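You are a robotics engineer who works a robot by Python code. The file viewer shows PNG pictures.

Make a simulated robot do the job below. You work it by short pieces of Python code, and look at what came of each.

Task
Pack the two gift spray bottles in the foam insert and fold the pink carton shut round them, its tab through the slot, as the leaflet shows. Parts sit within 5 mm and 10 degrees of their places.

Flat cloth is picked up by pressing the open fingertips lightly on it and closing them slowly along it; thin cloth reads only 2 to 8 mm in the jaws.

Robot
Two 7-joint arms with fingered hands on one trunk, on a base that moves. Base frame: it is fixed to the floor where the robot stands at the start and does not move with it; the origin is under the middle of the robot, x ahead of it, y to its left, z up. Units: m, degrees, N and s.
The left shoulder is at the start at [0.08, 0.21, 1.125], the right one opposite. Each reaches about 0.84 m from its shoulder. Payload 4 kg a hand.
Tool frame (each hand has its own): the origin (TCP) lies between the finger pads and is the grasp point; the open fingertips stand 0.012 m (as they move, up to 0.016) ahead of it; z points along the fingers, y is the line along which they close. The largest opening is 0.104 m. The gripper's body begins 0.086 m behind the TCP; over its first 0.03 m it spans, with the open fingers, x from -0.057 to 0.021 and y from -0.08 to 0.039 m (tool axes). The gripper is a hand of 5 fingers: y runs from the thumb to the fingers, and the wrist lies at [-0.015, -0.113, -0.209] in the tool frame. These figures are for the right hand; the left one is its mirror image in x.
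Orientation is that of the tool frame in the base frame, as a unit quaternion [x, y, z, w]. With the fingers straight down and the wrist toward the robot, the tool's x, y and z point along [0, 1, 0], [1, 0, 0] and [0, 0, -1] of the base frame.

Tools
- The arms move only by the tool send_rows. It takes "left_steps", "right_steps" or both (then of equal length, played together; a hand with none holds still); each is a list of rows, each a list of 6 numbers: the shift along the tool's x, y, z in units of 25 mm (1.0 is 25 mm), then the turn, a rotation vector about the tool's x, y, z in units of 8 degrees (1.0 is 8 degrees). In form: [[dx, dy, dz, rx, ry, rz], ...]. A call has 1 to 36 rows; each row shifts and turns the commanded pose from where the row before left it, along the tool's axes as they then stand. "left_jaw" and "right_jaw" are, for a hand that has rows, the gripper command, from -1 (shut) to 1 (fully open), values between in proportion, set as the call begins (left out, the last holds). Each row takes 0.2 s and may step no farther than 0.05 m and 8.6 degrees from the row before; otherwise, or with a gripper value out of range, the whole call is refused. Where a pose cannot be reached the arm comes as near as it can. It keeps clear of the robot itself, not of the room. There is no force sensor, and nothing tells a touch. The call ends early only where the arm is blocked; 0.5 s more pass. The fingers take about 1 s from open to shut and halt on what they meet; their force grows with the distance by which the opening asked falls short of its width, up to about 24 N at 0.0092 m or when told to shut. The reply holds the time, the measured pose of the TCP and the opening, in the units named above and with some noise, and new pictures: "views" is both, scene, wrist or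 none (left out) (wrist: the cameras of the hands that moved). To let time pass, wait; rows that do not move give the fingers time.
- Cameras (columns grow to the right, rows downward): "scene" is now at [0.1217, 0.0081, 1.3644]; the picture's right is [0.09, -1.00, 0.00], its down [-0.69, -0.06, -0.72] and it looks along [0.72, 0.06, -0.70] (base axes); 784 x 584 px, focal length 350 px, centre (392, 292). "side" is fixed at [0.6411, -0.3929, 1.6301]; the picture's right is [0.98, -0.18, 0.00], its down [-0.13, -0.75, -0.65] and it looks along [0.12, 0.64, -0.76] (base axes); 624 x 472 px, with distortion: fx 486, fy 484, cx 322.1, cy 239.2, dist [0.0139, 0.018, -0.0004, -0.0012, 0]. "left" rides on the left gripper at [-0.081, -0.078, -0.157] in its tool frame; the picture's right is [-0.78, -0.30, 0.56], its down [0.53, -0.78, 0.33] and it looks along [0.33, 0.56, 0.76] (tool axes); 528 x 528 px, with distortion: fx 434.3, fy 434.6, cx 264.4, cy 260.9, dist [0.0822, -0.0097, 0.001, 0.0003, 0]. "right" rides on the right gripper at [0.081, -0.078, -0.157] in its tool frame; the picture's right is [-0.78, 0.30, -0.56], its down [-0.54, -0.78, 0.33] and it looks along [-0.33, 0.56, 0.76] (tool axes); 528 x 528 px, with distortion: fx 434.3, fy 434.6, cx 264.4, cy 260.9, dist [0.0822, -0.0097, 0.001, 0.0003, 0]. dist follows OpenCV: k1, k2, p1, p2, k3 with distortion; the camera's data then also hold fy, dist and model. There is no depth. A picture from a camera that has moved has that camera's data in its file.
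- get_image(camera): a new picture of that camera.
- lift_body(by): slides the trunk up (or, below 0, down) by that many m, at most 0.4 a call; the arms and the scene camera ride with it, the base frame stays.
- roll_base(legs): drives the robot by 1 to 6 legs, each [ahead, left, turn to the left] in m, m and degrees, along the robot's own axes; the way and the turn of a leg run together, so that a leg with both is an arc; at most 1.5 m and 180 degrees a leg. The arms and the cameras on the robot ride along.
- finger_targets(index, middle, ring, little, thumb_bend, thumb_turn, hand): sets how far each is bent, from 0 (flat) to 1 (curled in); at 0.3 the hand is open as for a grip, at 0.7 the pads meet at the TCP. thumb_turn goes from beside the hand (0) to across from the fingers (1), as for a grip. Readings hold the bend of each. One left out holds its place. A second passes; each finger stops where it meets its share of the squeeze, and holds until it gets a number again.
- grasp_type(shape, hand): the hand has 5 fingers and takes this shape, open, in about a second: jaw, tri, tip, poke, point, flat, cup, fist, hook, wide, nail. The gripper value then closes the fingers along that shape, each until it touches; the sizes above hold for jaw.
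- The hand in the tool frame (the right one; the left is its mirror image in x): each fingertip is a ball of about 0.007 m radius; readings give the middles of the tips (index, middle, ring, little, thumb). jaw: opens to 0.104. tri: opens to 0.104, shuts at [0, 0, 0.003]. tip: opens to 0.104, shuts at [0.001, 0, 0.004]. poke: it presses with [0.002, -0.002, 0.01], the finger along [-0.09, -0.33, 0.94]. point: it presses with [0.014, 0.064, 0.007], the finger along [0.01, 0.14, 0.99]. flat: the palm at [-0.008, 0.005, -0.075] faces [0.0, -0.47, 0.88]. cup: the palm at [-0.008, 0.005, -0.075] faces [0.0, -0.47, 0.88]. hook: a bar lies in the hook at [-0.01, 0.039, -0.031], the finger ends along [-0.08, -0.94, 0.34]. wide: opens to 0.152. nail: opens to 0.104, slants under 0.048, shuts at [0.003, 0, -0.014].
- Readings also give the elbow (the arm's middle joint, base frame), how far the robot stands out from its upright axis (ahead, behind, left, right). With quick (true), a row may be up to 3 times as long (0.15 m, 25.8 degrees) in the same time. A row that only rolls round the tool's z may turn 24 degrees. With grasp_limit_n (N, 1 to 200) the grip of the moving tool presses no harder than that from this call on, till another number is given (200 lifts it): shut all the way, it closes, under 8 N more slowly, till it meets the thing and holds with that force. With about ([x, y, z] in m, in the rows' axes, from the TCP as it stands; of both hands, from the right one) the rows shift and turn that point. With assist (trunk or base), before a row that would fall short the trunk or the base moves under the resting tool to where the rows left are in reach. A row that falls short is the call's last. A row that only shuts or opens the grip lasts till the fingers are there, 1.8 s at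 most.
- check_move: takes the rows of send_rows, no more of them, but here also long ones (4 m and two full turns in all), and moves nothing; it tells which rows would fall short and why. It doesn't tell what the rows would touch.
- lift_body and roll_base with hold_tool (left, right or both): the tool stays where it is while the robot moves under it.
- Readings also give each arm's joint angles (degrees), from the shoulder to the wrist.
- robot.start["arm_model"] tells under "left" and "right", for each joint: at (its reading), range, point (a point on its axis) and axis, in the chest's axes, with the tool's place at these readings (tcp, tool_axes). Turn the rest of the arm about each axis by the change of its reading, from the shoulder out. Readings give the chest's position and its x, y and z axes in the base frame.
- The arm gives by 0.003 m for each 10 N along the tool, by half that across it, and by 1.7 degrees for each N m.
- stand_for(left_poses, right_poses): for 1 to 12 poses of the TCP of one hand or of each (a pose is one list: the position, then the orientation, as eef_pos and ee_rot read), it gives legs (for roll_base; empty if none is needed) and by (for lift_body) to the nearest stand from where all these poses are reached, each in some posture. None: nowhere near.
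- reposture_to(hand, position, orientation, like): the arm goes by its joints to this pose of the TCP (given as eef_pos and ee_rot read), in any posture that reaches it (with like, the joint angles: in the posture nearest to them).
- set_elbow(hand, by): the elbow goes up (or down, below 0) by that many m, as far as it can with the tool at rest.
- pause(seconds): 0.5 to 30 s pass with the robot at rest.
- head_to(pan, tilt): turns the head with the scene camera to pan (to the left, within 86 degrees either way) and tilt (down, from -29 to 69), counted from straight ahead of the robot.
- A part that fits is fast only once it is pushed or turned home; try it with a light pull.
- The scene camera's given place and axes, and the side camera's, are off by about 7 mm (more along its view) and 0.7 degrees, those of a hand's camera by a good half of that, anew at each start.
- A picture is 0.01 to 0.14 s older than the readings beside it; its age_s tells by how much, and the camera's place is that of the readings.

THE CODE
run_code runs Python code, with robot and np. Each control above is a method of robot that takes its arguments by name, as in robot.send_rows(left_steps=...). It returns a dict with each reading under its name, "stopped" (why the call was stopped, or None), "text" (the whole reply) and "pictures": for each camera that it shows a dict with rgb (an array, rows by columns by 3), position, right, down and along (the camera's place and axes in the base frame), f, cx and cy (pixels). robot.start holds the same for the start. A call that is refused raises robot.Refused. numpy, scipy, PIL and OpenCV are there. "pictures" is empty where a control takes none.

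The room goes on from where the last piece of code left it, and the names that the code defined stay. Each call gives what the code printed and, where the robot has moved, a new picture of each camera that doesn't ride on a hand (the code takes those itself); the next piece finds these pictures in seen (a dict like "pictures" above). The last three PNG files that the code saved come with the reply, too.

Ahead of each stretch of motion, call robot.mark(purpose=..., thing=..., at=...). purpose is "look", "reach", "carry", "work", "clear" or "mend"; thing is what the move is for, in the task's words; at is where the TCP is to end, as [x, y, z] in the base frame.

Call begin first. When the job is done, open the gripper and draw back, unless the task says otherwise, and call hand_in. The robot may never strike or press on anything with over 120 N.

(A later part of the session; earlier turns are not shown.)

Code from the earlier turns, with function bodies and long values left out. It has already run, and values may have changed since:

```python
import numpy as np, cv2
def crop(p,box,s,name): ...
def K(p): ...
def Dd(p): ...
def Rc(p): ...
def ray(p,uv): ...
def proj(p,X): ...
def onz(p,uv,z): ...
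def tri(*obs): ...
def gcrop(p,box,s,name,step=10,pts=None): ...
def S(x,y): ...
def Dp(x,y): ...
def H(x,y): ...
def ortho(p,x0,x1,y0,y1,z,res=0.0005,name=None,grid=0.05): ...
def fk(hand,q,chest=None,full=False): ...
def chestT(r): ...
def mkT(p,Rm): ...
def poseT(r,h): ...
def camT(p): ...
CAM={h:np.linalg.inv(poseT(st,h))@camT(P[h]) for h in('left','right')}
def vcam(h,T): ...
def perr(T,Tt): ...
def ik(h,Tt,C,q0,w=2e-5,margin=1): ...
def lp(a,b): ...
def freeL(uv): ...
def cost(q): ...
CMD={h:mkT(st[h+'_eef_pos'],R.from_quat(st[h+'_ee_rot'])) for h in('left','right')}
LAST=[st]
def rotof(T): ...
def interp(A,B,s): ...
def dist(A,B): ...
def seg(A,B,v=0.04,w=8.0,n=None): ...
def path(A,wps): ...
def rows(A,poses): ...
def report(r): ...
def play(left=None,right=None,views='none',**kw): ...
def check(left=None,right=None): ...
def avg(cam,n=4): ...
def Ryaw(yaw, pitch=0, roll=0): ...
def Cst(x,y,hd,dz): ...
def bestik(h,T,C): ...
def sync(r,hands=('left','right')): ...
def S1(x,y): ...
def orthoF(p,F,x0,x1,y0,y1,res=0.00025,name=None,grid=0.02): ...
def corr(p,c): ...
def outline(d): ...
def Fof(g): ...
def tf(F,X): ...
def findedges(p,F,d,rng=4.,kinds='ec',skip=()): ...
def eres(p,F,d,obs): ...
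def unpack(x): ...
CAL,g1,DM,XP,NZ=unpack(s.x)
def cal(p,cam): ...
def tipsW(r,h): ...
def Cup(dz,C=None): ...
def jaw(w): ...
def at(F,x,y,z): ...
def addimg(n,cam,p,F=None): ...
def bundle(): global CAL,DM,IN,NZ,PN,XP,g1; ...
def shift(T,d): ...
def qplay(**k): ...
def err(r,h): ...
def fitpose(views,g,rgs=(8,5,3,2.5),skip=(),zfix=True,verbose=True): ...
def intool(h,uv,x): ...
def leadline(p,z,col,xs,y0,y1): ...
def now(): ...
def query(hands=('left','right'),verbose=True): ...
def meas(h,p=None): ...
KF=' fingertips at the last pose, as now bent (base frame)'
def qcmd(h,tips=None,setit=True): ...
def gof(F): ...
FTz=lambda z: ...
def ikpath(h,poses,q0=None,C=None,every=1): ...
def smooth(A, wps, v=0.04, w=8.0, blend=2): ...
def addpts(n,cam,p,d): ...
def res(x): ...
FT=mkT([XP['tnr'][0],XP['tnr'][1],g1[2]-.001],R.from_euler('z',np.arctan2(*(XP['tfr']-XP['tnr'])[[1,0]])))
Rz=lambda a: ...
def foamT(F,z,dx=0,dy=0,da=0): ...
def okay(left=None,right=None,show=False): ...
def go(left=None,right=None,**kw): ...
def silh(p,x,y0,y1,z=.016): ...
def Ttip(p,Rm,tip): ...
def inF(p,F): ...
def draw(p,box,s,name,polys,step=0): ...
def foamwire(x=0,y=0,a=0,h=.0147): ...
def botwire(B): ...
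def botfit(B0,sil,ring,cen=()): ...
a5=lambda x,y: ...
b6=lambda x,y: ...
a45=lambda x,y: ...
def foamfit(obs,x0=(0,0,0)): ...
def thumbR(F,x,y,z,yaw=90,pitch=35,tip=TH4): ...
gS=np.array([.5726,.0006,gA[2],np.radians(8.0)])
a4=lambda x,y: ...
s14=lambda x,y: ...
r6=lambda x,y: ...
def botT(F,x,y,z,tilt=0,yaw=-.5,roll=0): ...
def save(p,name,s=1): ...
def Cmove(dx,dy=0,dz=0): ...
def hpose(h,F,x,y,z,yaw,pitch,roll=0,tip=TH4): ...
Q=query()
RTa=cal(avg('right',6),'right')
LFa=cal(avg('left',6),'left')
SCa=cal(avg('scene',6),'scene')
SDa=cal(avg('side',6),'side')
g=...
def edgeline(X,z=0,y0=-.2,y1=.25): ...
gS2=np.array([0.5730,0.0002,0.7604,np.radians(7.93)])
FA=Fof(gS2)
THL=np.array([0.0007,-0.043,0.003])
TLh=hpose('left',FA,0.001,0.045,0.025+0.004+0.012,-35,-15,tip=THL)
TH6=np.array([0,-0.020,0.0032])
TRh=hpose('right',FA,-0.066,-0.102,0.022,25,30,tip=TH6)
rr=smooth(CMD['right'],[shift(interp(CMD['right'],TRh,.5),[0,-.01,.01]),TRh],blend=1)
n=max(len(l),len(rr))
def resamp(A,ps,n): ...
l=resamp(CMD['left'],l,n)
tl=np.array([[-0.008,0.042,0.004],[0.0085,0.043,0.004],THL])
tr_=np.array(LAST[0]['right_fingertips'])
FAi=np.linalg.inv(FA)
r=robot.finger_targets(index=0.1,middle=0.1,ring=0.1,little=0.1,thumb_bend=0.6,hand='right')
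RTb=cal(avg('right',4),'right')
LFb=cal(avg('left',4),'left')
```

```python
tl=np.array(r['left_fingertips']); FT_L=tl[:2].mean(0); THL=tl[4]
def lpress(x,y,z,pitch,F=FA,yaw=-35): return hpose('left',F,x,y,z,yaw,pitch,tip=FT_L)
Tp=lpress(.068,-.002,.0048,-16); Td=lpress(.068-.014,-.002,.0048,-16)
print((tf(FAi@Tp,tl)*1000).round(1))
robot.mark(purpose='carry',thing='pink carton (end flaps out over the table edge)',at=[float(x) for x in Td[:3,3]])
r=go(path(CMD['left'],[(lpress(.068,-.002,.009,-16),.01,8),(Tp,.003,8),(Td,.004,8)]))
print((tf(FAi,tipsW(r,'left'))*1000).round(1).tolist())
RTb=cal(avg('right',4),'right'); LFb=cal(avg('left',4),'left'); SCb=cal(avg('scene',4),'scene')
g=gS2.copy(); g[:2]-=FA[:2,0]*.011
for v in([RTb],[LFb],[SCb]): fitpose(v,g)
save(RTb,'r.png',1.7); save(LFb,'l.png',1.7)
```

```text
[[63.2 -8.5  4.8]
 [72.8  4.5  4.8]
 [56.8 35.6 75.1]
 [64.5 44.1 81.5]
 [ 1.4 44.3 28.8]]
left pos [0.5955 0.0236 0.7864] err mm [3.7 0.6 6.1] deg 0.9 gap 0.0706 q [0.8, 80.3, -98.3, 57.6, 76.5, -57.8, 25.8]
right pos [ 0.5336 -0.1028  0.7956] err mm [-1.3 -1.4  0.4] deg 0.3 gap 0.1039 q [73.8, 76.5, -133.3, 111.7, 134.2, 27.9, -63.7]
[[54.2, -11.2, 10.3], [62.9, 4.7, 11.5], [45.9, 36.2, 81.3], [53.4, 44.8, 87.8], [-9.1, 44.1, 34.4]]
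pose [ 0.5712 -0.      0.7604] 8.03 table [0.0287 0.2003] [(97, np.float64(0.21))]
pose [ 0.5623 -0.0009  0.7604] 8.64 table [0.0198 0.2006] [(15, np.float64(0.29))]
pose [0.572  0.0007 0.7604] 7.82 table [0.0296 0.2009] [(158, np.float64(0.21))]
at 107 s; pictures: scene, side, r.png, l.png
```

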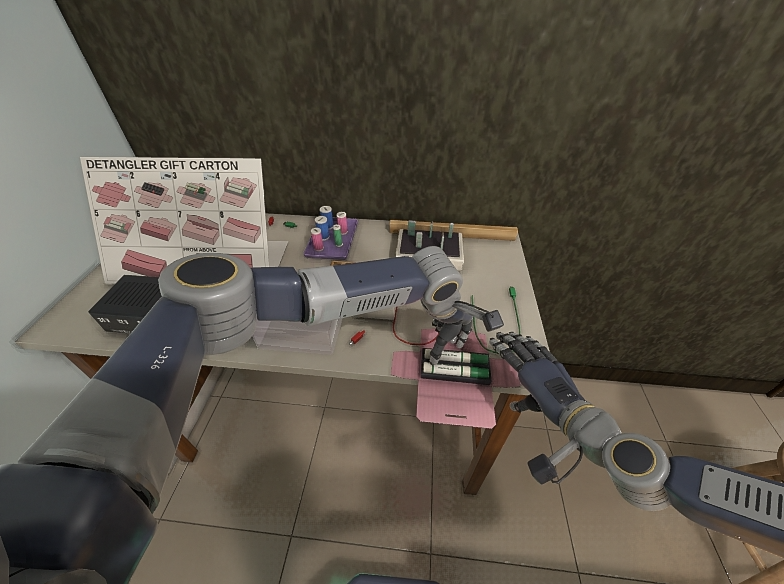

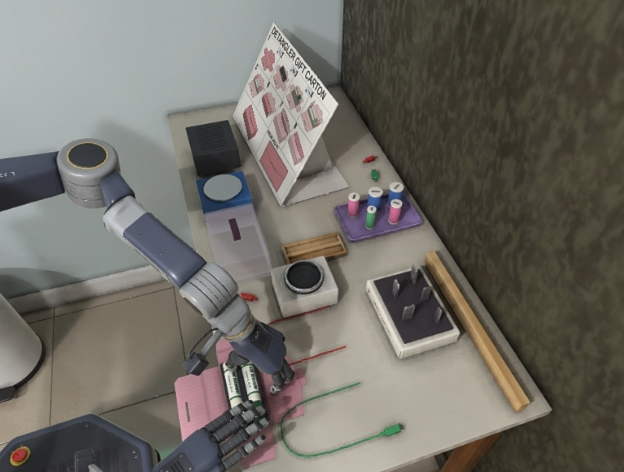

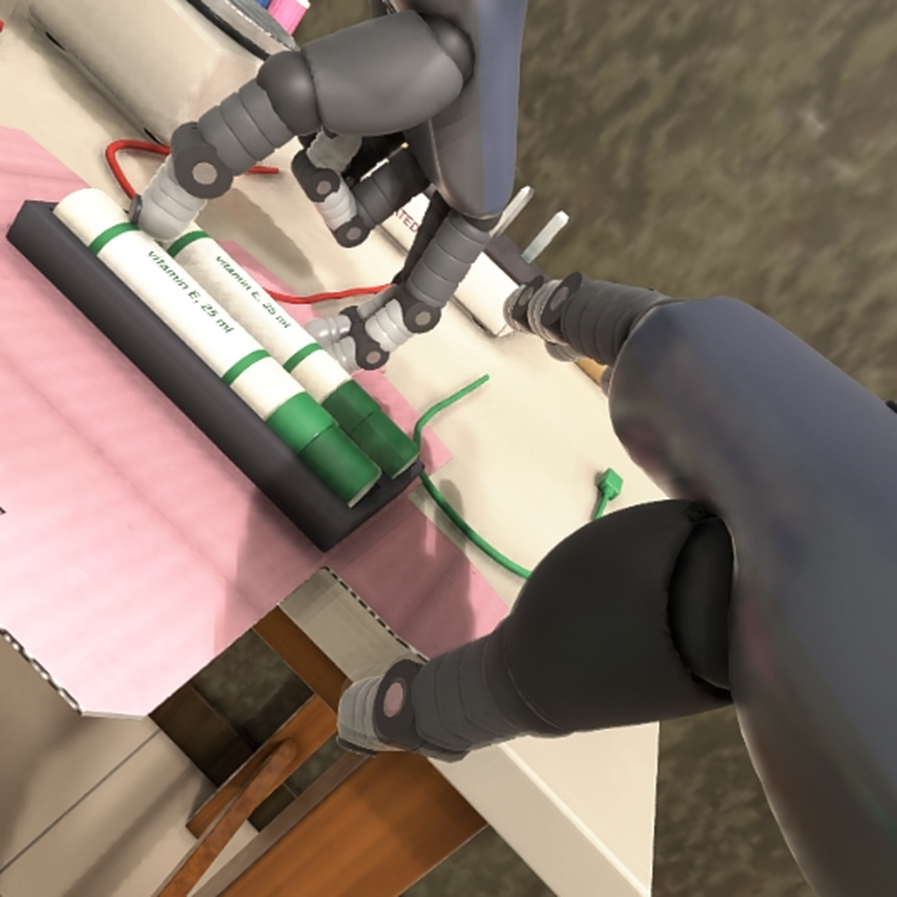

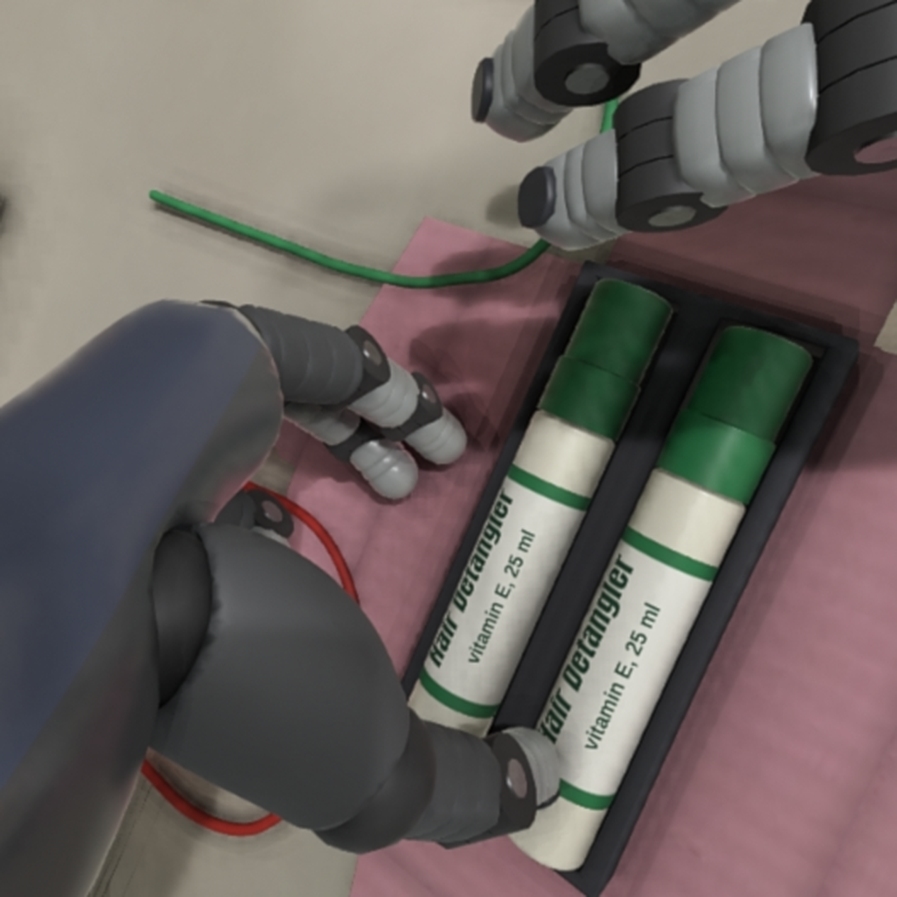

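```python
print(r['right_fingertips'],r['right_bend'],r['left_fingertips'],r['left_bend'])
TLm=poseT(r,'left')
def onplane(p,uv,T,x):
    o,d=ray(p,uv); Ti=np.linalg.inv(T); o=tf(Ti,o)[0]; d=Ti[:3,:3]@d; return o+d*(x-o[0])/d[0]
for nm,uv,x in(('DIP',(372,352),-.015),('PIP',(422,318),-.015),('thumb IP',(204,173),-.009),('thumb MCP',(287,82),-.004)):
    print(nm,(onplane(RTb,np.array(uv)/1.7-.2,TLm,x)*1000).round(1))
tw=tipsW(r,'left')
def circ(p,c,rad=.007):
    o=np.array(p['position']); a=c-o; a/=np.linalg.norm(a); u=np.cross(a,[0,0,1]);u/=np.linalg.norm(u); v=np.cross(a,u); t=np.linspace(0,2*np.pi,30)[:,None]
    return c+rad*(np.cos(t)*u+np.sin(t)*v)
draw(RTb,(20,20,340,300),3.2,'r.png',[(circ(RTb,c),'red') for c in tw])
rq=robot.get_image(camera='right'); print(rq.keys())
twr=tipsW(r,'right'); draw(RTb,(150,330,350,490),5,'l.png',[(circ(RTb,c,.0085),'red') for c in twr])
```

```text
[[0.0104, 0.0856, -0.013], [-0.01, 0.0928, -0.0066], [-0.0313, 0.0865, -0.0123], [-0.0496, 0.0714, -0.03], [0.0042, -0.0324, 0.0053]] [0.1, 0.1, 0.1, 0.1, 0.33, 1.0] [[-0.0095, 0.044, 0.0043], [0.0085, 0.0419, 0.0036], [0.0248, -0.0072, -0.0554], [0.0362, -0.0076, -0.062], [0.0002, -0.0429, 0.003]] [0.42, 0.43, 0.95, 0.96, 0.43, 0.99]
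DIP [-15.   48.5  -9.2]
PIP [-15.   51.4 -33.3]
thumb IP [ -9.  -46.7 -15. ]
thumb MCP [ -4.  -47.1 -50.6]
dict_keys(['stopped', 'text', 'taken', 'pictures'])
at 107 s; pictures: r.png, l.png
```

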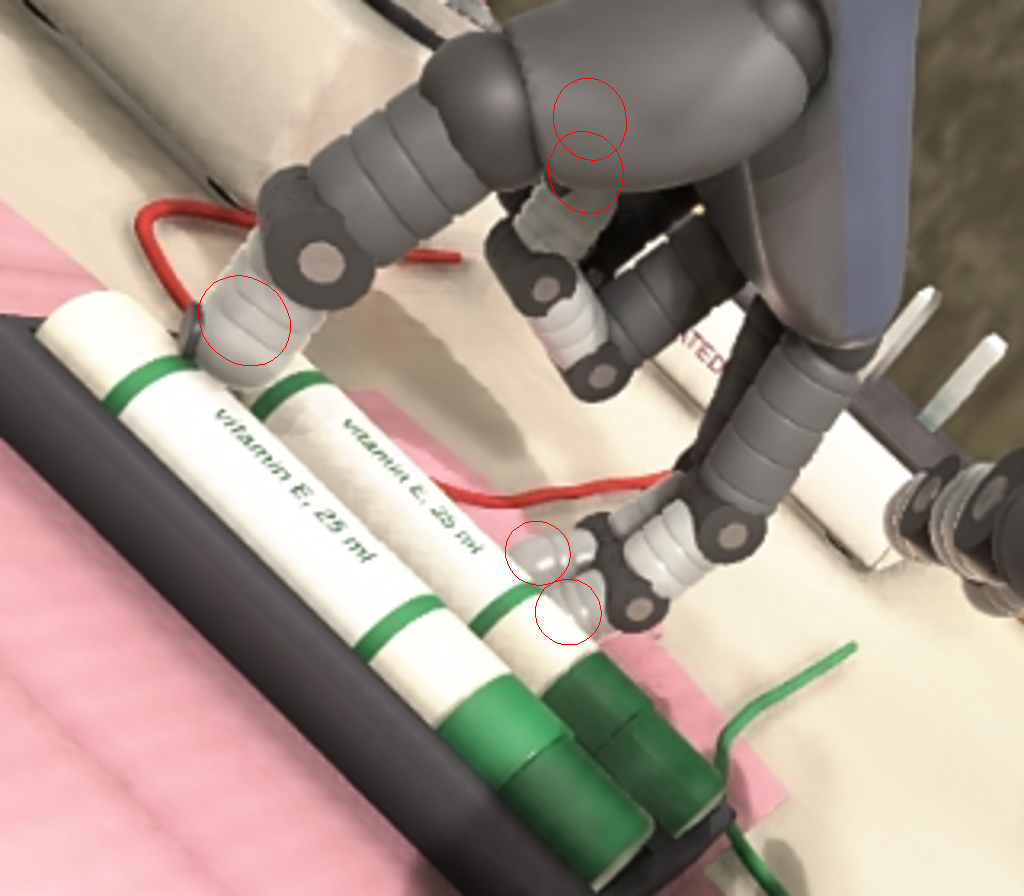

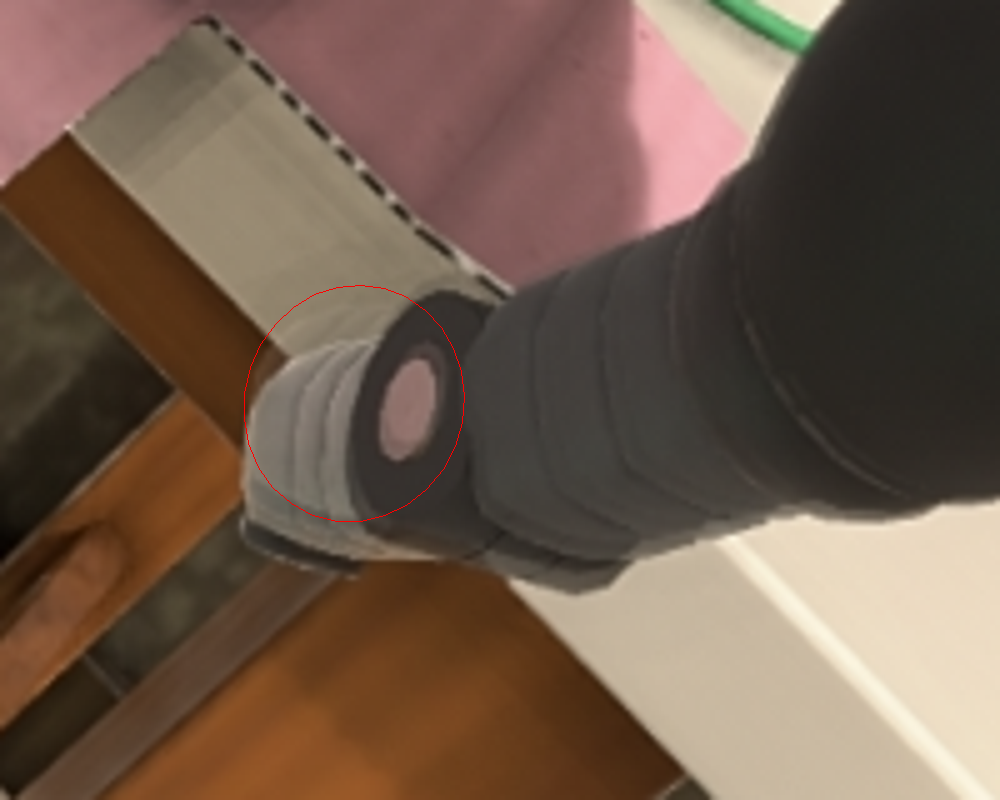

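```python
c=robot.check_move(right_steps=[[0,0,0,0,0,0]]); print(c['text'])
print((tf(np.linalg.inv(CMD['right']),np.array(c['right'+KF]))*1000).round(1))
RTc=cal(avg('right',3),'right'); print(np.abs(RTc['rgb'].astype(int)-RTb['rgb']).mean())
SDb=cal(avg('side',5),'side'); crop(SDb,(150,360,310,472),6,'d.png')
SCb=cal(avg('scene',5),'scene'); draw(SCb,(470,320,610,440),7,'s.png',[(circ(SCb,c_,.0075),'red') for c_ in np.array(c['right'+KF])])
```

```text
every row is in reach
right fingertips at the last pose, as now bent (base frame): [[0.586, -0.057, 0.849], [0.604, -0.069, 0.847], [0.609, -0.09, 0.85], [0.601, -0.118, 0.857], [0.51, -0.114, 0.772]]
[[  9.5  85.  -13.1]
 [-10.4  91.4  -7.1]
 [-30.7  86.6 -13.3]
 [-49.9  71.1 -30.3]
 [  2.9 -35.6   6.2]]
7.283302963345577
at 107 s; pictures: scene, side, d.png, s.png
```

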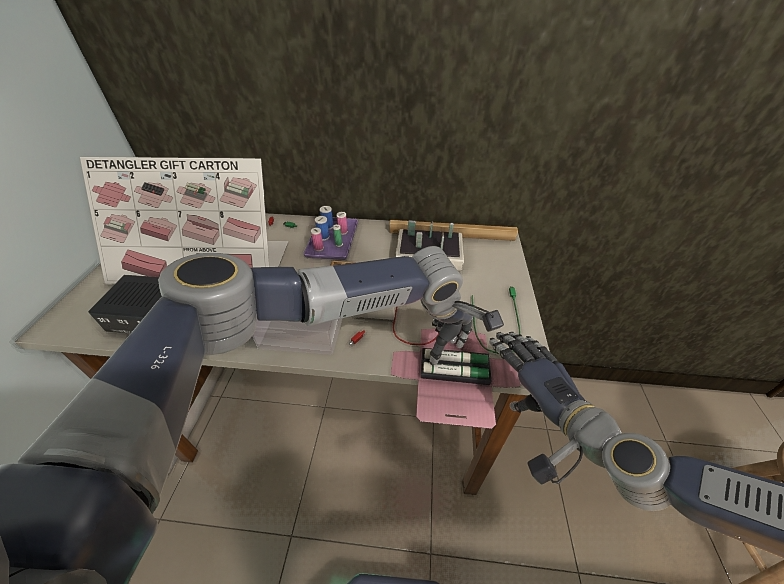

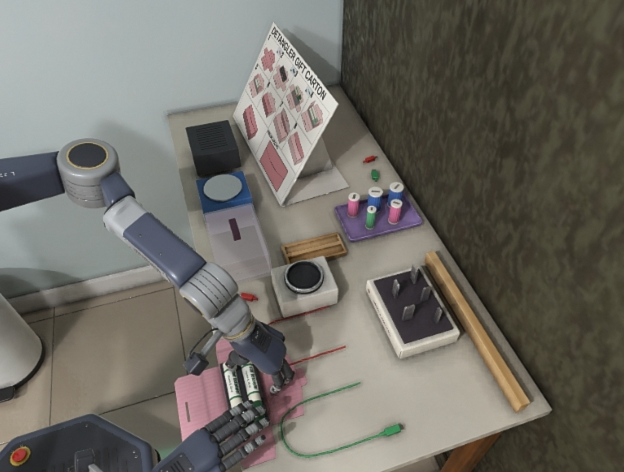

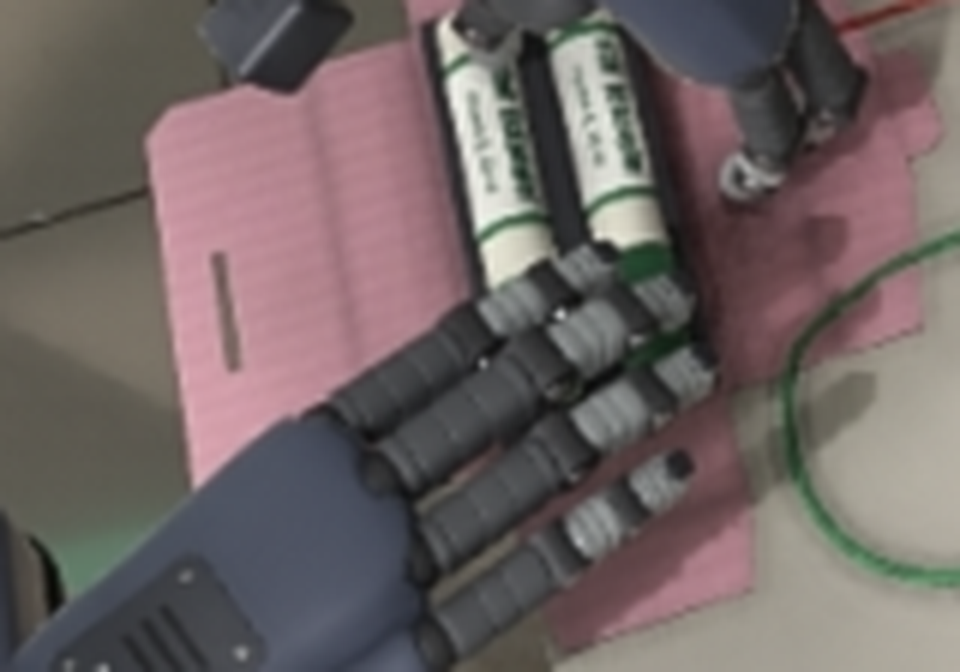

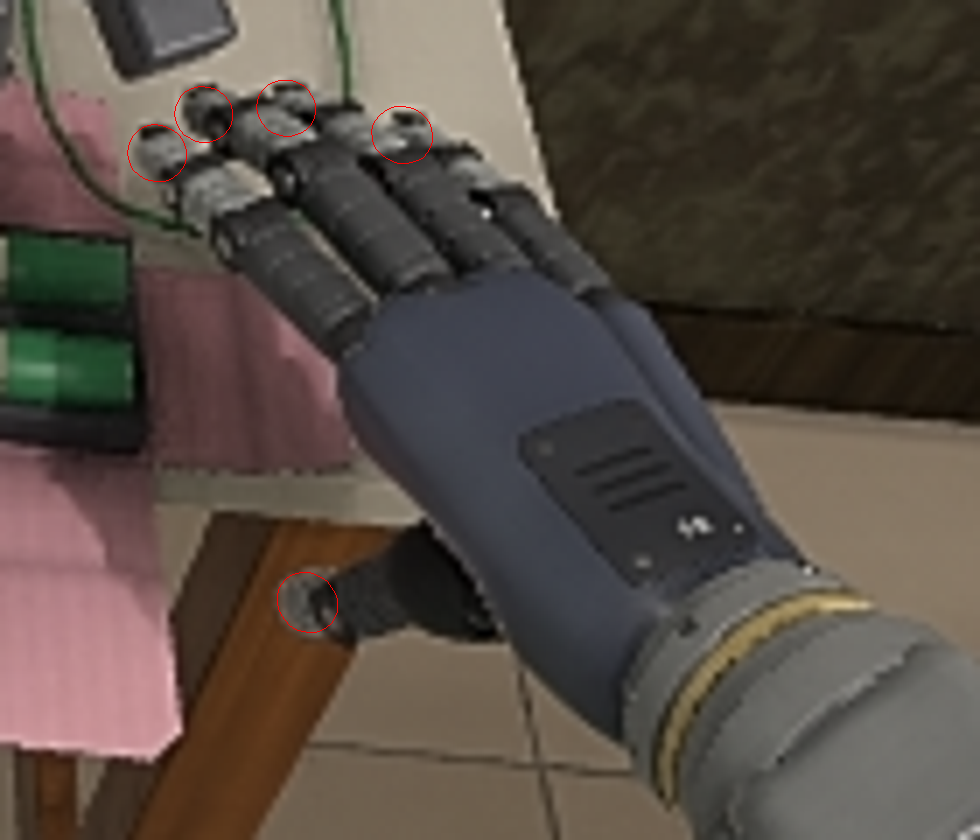

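```python
TLO=np.array([[-0.006,0.059,0.003],[0.011,0.059,0.004],[0,-0.060,0.002]]); FTO=TLO[:2].mean(0)
def lstr(x,y,z,F=FA,yaw=-58,pitch=.7,roll=0): return hpose('left',F,x,y,z,yaw,pitch,roll,tip=FTO)
Ta=shift(CMD['left'],[0,0,.018])@np.eye(4); Ta=mkT(Ta[:3,3]+FA[:3,0]*.005,rotof(Ta))
Tb=lstr(.064,.001,.040); Tc=lstr(.064,.001,.013)
l=smooth(Ta,[Tb,(Tc,.014,8)],blend=1)
for T in l: print((tf(FAi@T,TLO)*1000).round(0).tolist())
robot.mark(purpose='mend',thing='pink carton (new hold on the back panel and left flap)',at=[float(x) for x in Tc[:3,3]])
assert okay([Ta]+l)
r=play(left=seg(CMD['left'],Ta,.012))
r=play(left=l,left_jaw=1.0)
print(r['left_fingertips'],r['right_fingertips'],r['right_bend']); print((tf(FAi,tipsW(r,'left'))*1000).round(1).tolist())
RTb=cal(avg('right',4),'right'); LFb=cal(avg('left',4),'left'); save(RTb,'r.png',1.7); save(LFb,'l.png',1.7)
for v in([RTb],[LFb]): fitpose(v,gS2)
```

```text
[[67.0, -14.0, 24.0], [78.0, -1.0, 23.0], [-17.0, 66.0, 49.0]]
[[64.0, -11.0, 30.0], [76.0, 0.0, 28.0], [-12.0, 78.0, 46.0]]
[[61.0, -8.0, 35.0], [74.0, 3.0, 34.0], [-7.0, 90.0, 43.0]]
[[58.0, -5.0, 36.0], [72.0, 5.0, 35.0], [-3.0, 98.0, 37.0]]
[[57.0, -3.0, 27.0], [71.0, 5.0, 26.0], [-1.0, 101.0, 27.0]]
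[[57.0, -3.0, 13.0], [71.0, 5.0, 13.0], [-1.0, 101.0, 13.0]]
left pos [0.5966 0.0241 0.7981] err mm [-0.1  0.4 -0.2] deg 0.2 gap 0.0688 q [0.5, 81.5, -96.9, 57.2, 77.8, -60.2, 24.2]
right pos [ 0.5337 -0.1026  0.7957] err mm [-1.2 -1.2  0.5] deg 0.3 gap 0.1091 q [73.8, 76.6, -133.4, 111.8, 134.2, 27.9, -63.7]
left pos [0.597  0.0543 0.7768] err mm [0.6 0.6 0.6] deg 0.2 gap 0.0981 q [17.4, 72.1, -94.5, 68.2, 80.3, -42.1, -9.1]
right pos [ 0.5338 -0.1024  0.7956] err mm [-1.1 -1.   0.4] deg 0.3 gap 0.1106 q [73.8, 76.7, -133.3, 111.9, 134.3, 27.9, -63.7]
[[-0.0084, 0.0572, 0.003], [0.0096, 0.0598, 0.0042], [0.0248, -0.0072, -0.0554], [0.0362, -0.0076, -0.062], [0.0, -0.0595, 0.0018]] [[0.0104, 0.0856, -0.013], [-0.01, 0.0928, -0.0066], [-0.0313, 0.0865, -0.0123], [-0.0496, 0.0714, -0.03], [-0.0022, -0.0393, 0.0058]] [0.1, 0.1, 0.1, 0.1, 0.33, 1.0]
[[54.5, -2.7, 13.9], [71.1, 4.7, 12.7], [48.1, 69.9, 71.8], [57.5, 76.4, 78.4], [-0.3, 100.7, 14.1]]
pose [0.5713 0.0001 0.7604] 8.07 table [0.0288 0.2004] [(103, np.float64(0.25))]
pose [0.5726 0.0018 0.7604] 7.85 table [0.0303 0.2019] [(94, np.float64(0.19))]
at 110 s; pictures: scene, side, r.png, l.png
```

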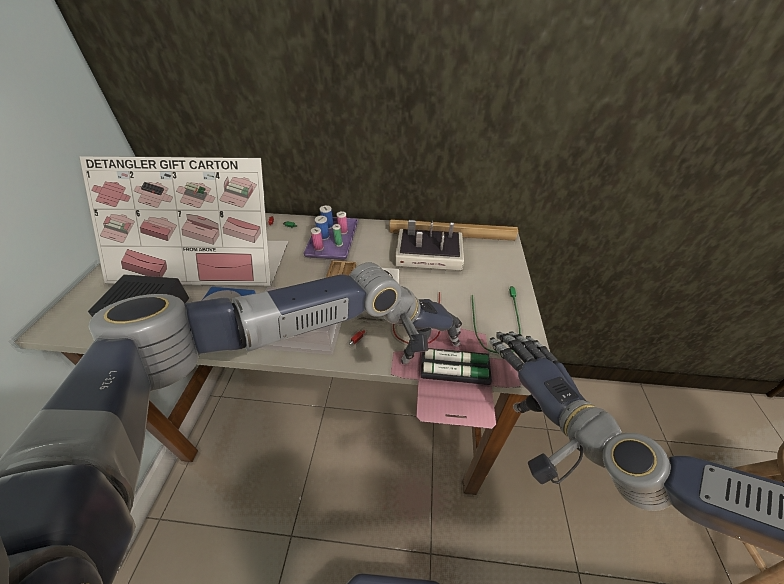

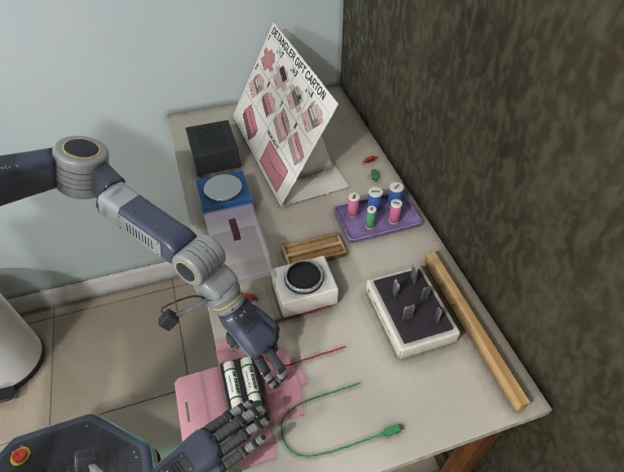

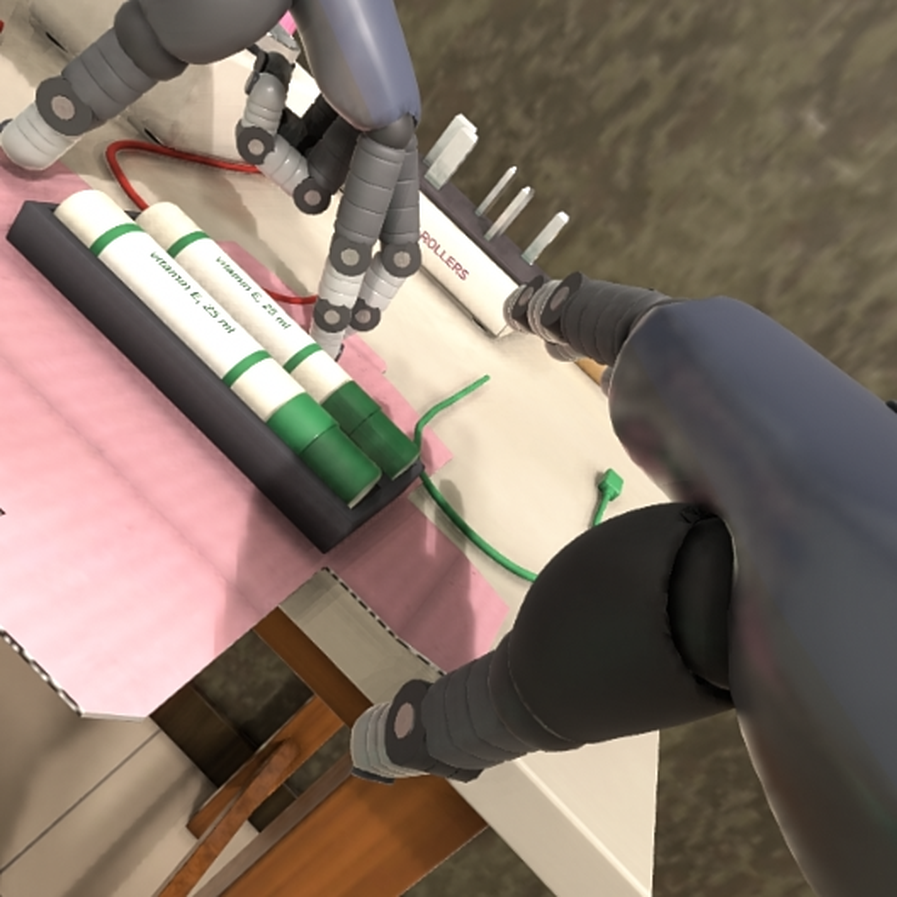

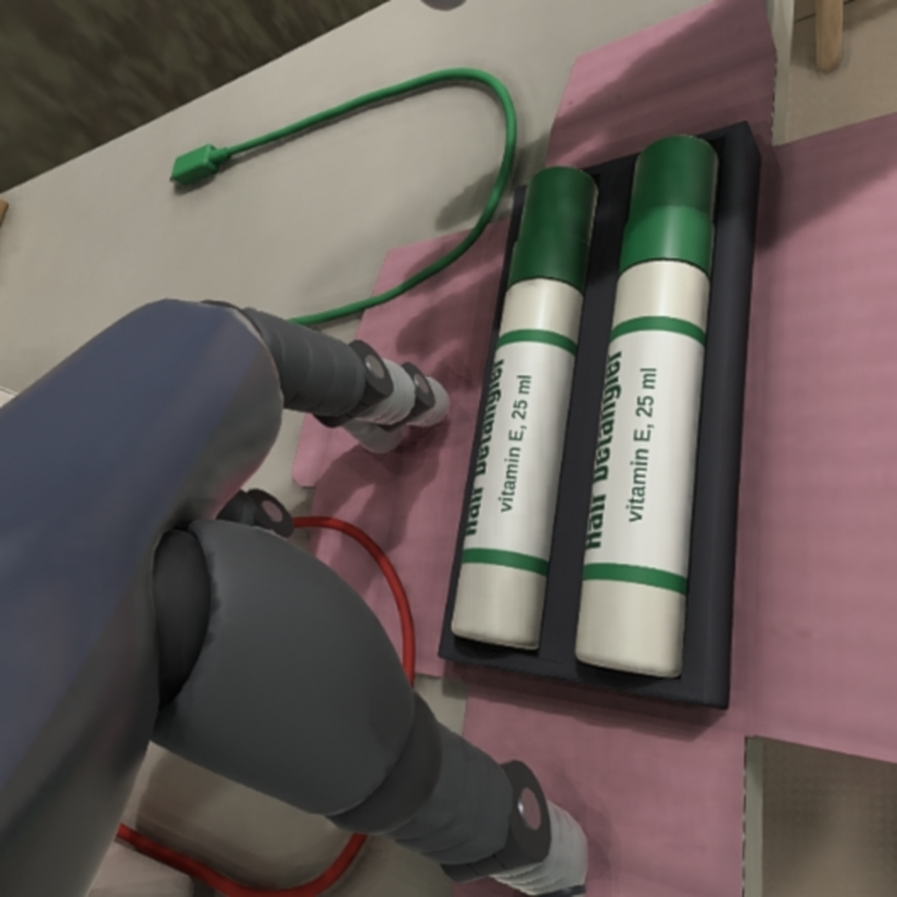

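```python
Tp=shift(CMD['left'],[0,0,-.0083]); Td=shift(Tp,-FA[:3,0]*.015)
robot.mark(purpose='carry',thing='pink carton (end flaps out over the table edge)',at=[float(x) for x in Td[:3,3]])
r=go(path(CMD['left'],[(Tp,.004,8),(Td,.004,8)]))
print((tf(FAi,tipsW(r,'left'))*1000).round(1).tolist())
r=robot.finger_targets(thumb_bend=0.62,thumb_turn=1.0,hand='right'); report(r); print(r['right_fingertips'],r['right_bend'])
RTb=cal(avg('right',4),'right'); LFb=cal(avg('left',4),'left'); SCb=cal(avg('scene',4),'scene')
g=gS2.copy(); g[:2]-=FA[:2,0]*.008
for v in([RTb],[LFb],[SCb]): fitpose(v,g,rgs=(16,12,8,5,3,2.5) if v[0] is not SCb else (6,4,3,2.5))
save(RTb,'r.png',1.7); save(LFb,'l.png',1.7)
```

```text
left pos [0.5842 0.0514 0.7722] err mm [ 2.6 -0.2  4.3] deg 0.7 gap 0.0977 q [19.0, 72.0, -96.7, 71.9, 77.4, -40.2, -4.9]
right pos [ 0.5337 -0.1024  0.7956] err mm [-1.2 -1.   0.4] deg 0.3 gap 0.1106 q [73.8, 76.9, -133.2, 112.0, 134.5, 27.9, -63.7]
[[41.8, -3.7, 10.0], [58.9, 2.1, 8.8], [34.4, 69.4, 67.2], [43.7, 75.9, 73.8], [-13.2, 99.5, 8.5]]
left pos [0.5851 0.051  0.7722] err mm [ 3.5 -0.6  4.3] deg 0.7 gap 0.1008 q [19.0, 71.9, -96.5, 71.8, 77.7, -40.1, -5.6]
right pos [ 0.5337 -0.1025  0.7956] err mm [-1.2 -1.1  0.4] deg 0.3 gap 0.1064 q [73.8, 76.9, -133.2, 112.0, 134.6, 27.9, -63.7]
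[[0.0104, 0.0856, -0.013], [-0.01, 0.0928, -0.0066], [-0.0313, 0.0865, -0.0123], [-0.0496, 0.0714, -0.03], [-0.0028, -0.0334, 0.0064]] [0.1, 0.1, 0.1, 0.1, 0.33, 1.0]
pose [ 0.5657 -0.0024  0.7604] 8.89 table [0.0229 0.1987] [(91, np.float64(0.22))]
pose [ 0.5667 -0.0019  0.7604] 8.8 table [0.024 0.199] [(92, np.float64(0.54))]
pose [ 0.5667 -0.0013  0.7604] 8.48 table [0.024  0.1997] [(107, np.float64(0.33))]
at 113 s; pictures: scene, side, r.png, l.png
```

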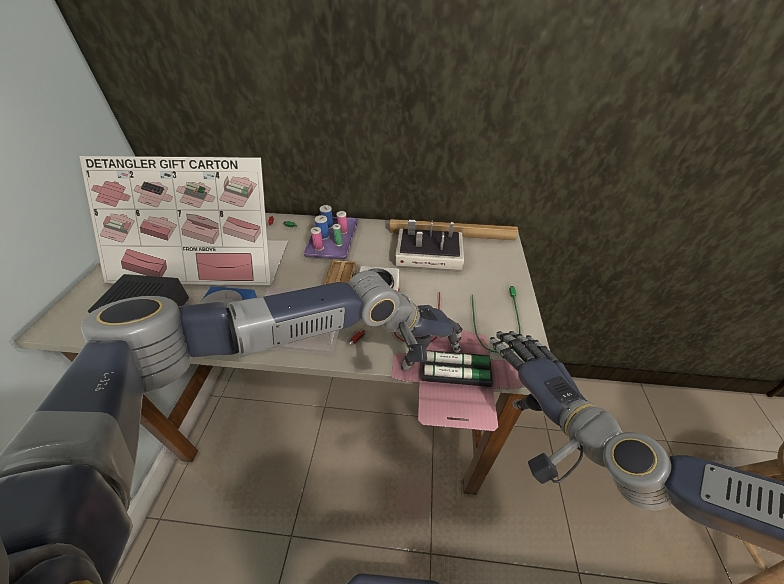

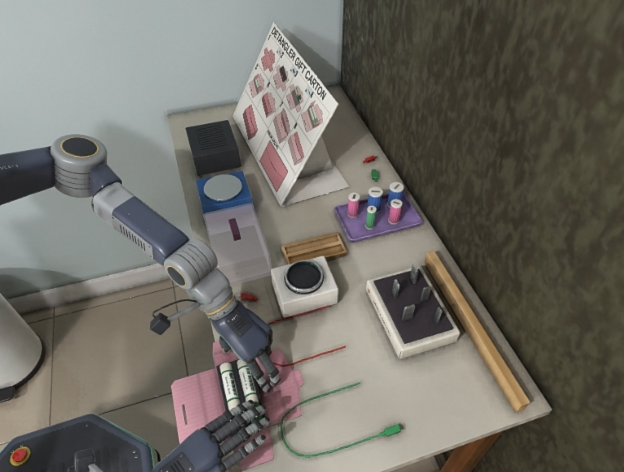

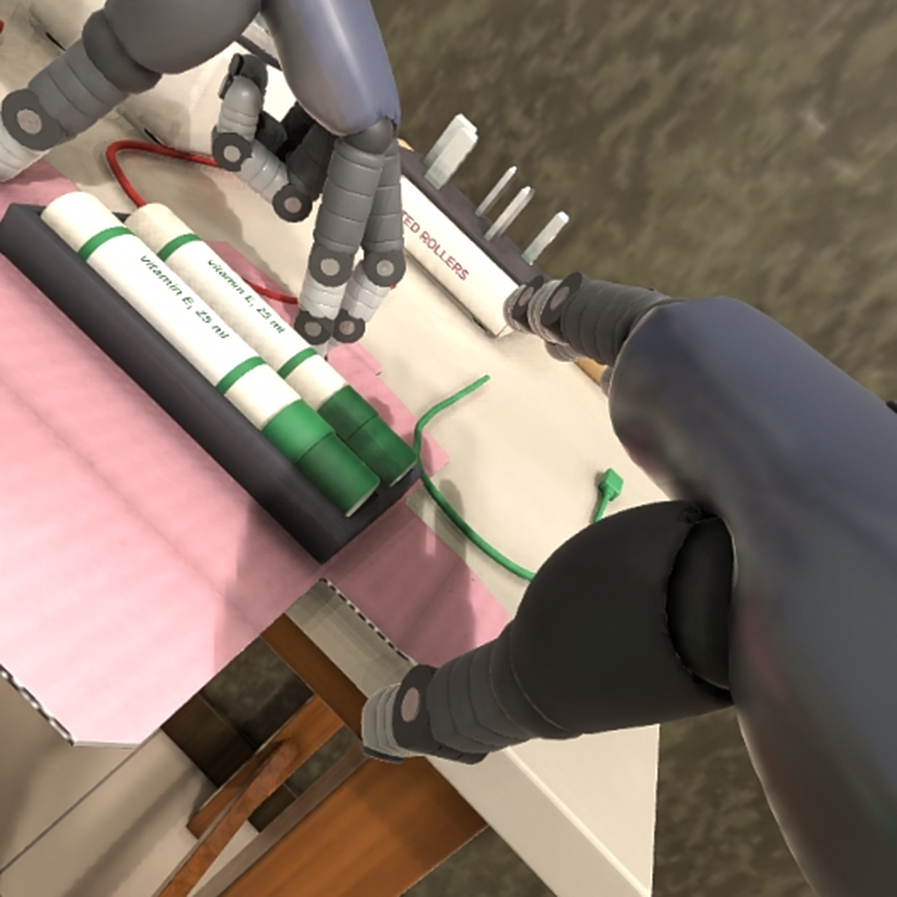

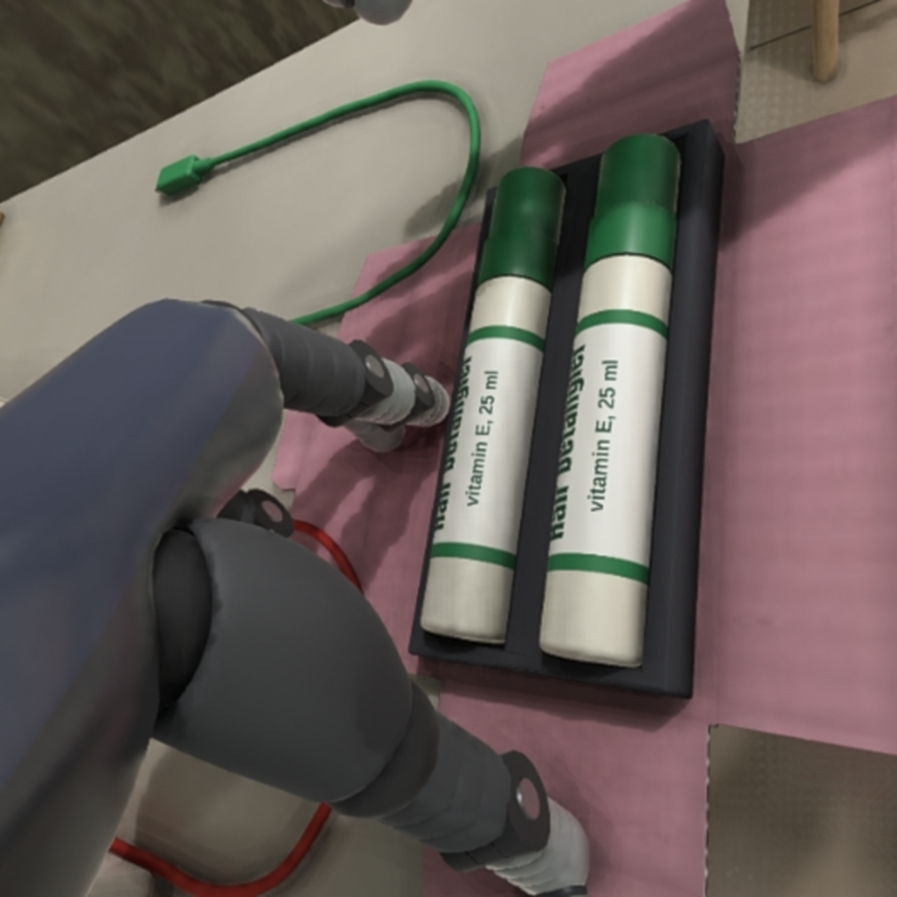

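```python
c=robot.check_move(right_steps=[[0,0,0,0,0,0]]); print((tf(np.linalg.inv(CMD['right']),np.array(c['right'+KF]))*1000).round(1))
gC=np.array([0.5663,-0.0018,0.7604,np.radians(8.75)]); FC_=Fof(gC); FCi=np.linalg.inv(FC_)
TH7=np.array([0,-0.043,0.003]); TP7=np.array([[0.006,0.042,0.004],[-0.011,0.042,0.004],[-0.027,0.043,0],[-0.043,0.043,-0.016],TH7])
L2=DM['L']/2
def edgeX(F,y): # table's front edge in the carton frame at carton y
    A=tf(np.linalg.inv(F)@FT,np.array([[0,0,0],[0,.4,0]])); return np.interp(y,A[:,1],A[:,0])
print('edge',edgeX(FC_,-.093),edgeX(FC_,.093))
def wallpt(phi,s,d): # right side: (y,z) of a point s along the wall and d outside it
    a=np.radians(phi); return -L2-s*np.cos(a)-d*np.sin(a), s*np.sin(a)-d*np.cos(a)
xe=edgeX(FC_,-.093)
W=[(xe-.030,-.099,-.010),(xe-.016,-.095,-.0135),(xe-.0125,-.094,-.012)]
for phi,x,d in((10,xe-.0125,.011),(22,xe-.0125,.011),(35,xe-.011,.011),(48,xe-.005,.0105),(62,-.023,.0105),(75,-.019,.0105)):
    W.append((x,)+wallpt(phi,.023,d))
PR=[hpose('right',FC_,*w,30,50,tip=TH7) for w in W]
rr=smooth(CMD['right'],[PR[0]],blend=0)+PR[1:]
for T in rr: print((tf(FCi@T,np.r_[TP7[[0,3,4]],[CAM['right'][:3,3]],[[-0.015,-0.113,-0.209]]])*1000).round(0).tolist())
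print(okay(right=rr,show=True),ikpath('right',rr))
```

```text
[[  9.5  85.  -13.1]
 [-10.4  91.4  -7.1]
 [-30.7  86.6 -13.3]
 [-49.9  71.1 -30.3]
 [ -2.6 -34.1   5.9]]
edge -0.025067548356335935 -0.022150012409392253
[[-12.0, -70.0, 53.0], [-0.0, -119.0, 70.0], [-71.0, -106.0, 3.0], [-217.0, -89.0, 109.0], [-229.0, -200.0, 132.0]]
[[-11.0, -68.0, 54.0], [1.0, -117.0, 69.0], [-63.0, -102.0, -4.0], [-219.0, -96.0, 87.0], [-229.0, -208.0, 103.0]]
[[-10.0, -66.0, 54.0], [2.0, -116.0, 68.0], [-55.0, -99.0, -10.0], [-220.0, -102.0, 64.0], [-227.0, -216.0, 73.0]]
[[4.0, -62.0, 51.0], [16.0, -112.0, 65.0], [-41.0, -95.0, -13.0], [-206.0, -98.0, 61.0], [-213.0, -212.0, 69.0]]
[[7.0, -61.0, 52.0], [19.0, -111.0, 66.0], [-38.0, -94.0, -12.0], [-202.0, -97.0, 62.0], [-210.0, -211.0, 71.0]]
[[7.0, -63.0, 58.0], [19.0, -113.0, 71.0], [-38.0, -96.0, -7.0], [-202.0, -99.0, 67.0], [-210.0, -213.0, 76.0]]
[[7.0, -64.0, 63.0], [19.0, -114.0, 77.0], [-38.0, -97.0, -2.0], [-202.0, -100.0, 73.0], [-210.0, -213.0, 81.0]]
[[9.0, -64.0, 69.0], [21.0, -113.0, 82.0], [-36.0, -96.0, 4.0], [-201.0, -100.0, 78.0], [-208.0, -213.0, 87.0]]
[[15.0, -62.0, 75.0], [27.0, -111.0, 88.0], [-30.0, -94.0, 10.0], [-195.0, -98.0, 84.0], [-202.0, -211.0, 93.0]]
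[[22.0, -58.0, 80.0], [34.0, -108.0, 93.0], [-23.0, -91.0, 15.0], [-188.0, -95.0, 90.0], [-195.0, -208.0, 98.0]]
[[26.0, -54.0, 84.0], [38.0, -104.0, 98.0], [-19.0, -87.0, 19.0], [-184.0, -91.0, 94.0], [-191.0, -204.0, 102.0]]
every row is in reach
True (array([  69.,   70., -133.,   96.,   87.,   37.,  -23.]), array([0., 0.]), array([ 0.281 , -0.4461,  1.0321]))
at 113 s; pictures: scene, side
```

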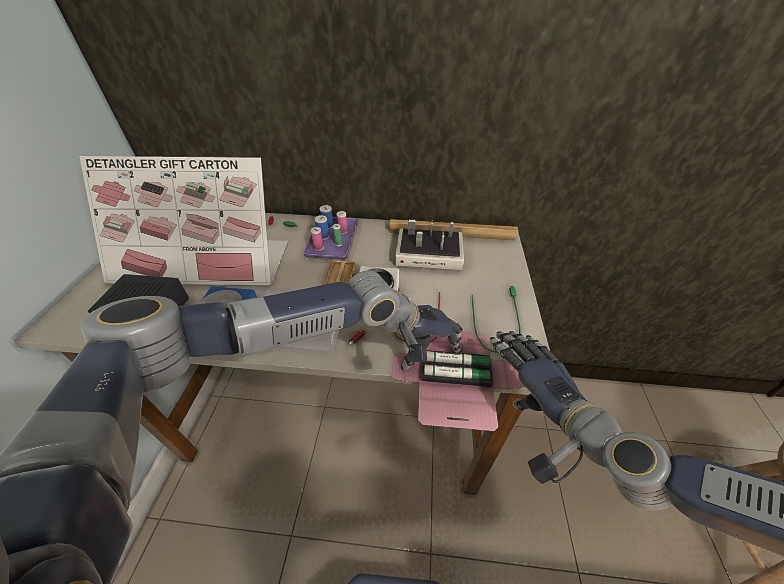

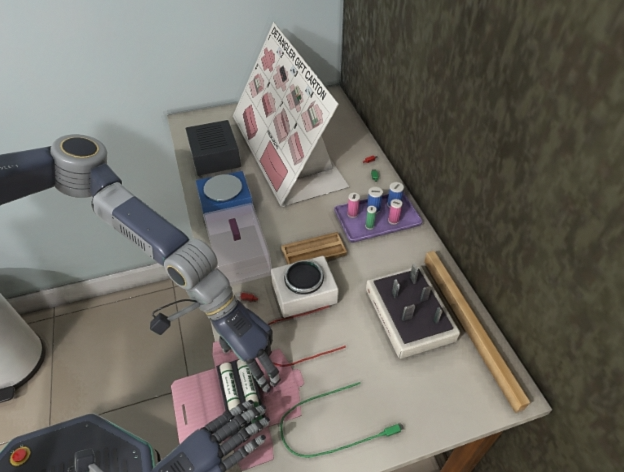

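```python
robot.mark(purpose='reach',thing='right end wall of the pink carton',at=[float(x) for x in PR[2][:3,3]])
r=go(right=rr[:5],right_jaw=jaw(0.07))
print(r['right_fingertips'],r['right_bend'],(tf(FCi,tipsW(r,'right'))*1000).round(1).tolist())
RTb=cal(avg('right',4),'right'); save(RTb,'r.png',1.7); fitpose([RTb],gC)
SCb=cal(avg('scene',4),'scene'); crop(SCb,(380,310,580,440),5,'s.png')
```

```text
left pos [0.5829 0.0503 0.7723] err mm [ 1.3 -1.3  4.4] deg 0.8 gap 0.0966 q [19.1, 71.8, -96.6, 71.9, 77.8, -40.0, -5.9]
right pos [ 0.5623 -0.0845  0.7839] err mm [-0.9  0.1  0.6] deg 0.1 gap 0.0705 q [79.0, 59.9, -132.4, 93.7, 68.2, 31.5, -15.4]
[[0.0065, 0.0414, 0.004], [-0.0117, 0.0432, 0.0035], [-0.029, 0.0425, 0.0003], [-0.0419, 0.044, -0.013], [0.0003, -0.0433, 0.0026]] [0.43, 0.43, 0.43, 0.43, 0.43, 0.99] [[6.0, -60.6, 52.6], [15.7, -76.0, 54.3], [21.8, -92.4, 55.9], [20.3, -108.2, 65.6], [-39.1, -93.8, -11.3]]
pose [ 0.5672 -0.0019  0.7604] 8.71 table [0.0245 0.1989] [(47, np.float64(0.26))]
at 116 s; pictures: scene, side, r.png, s.png
```

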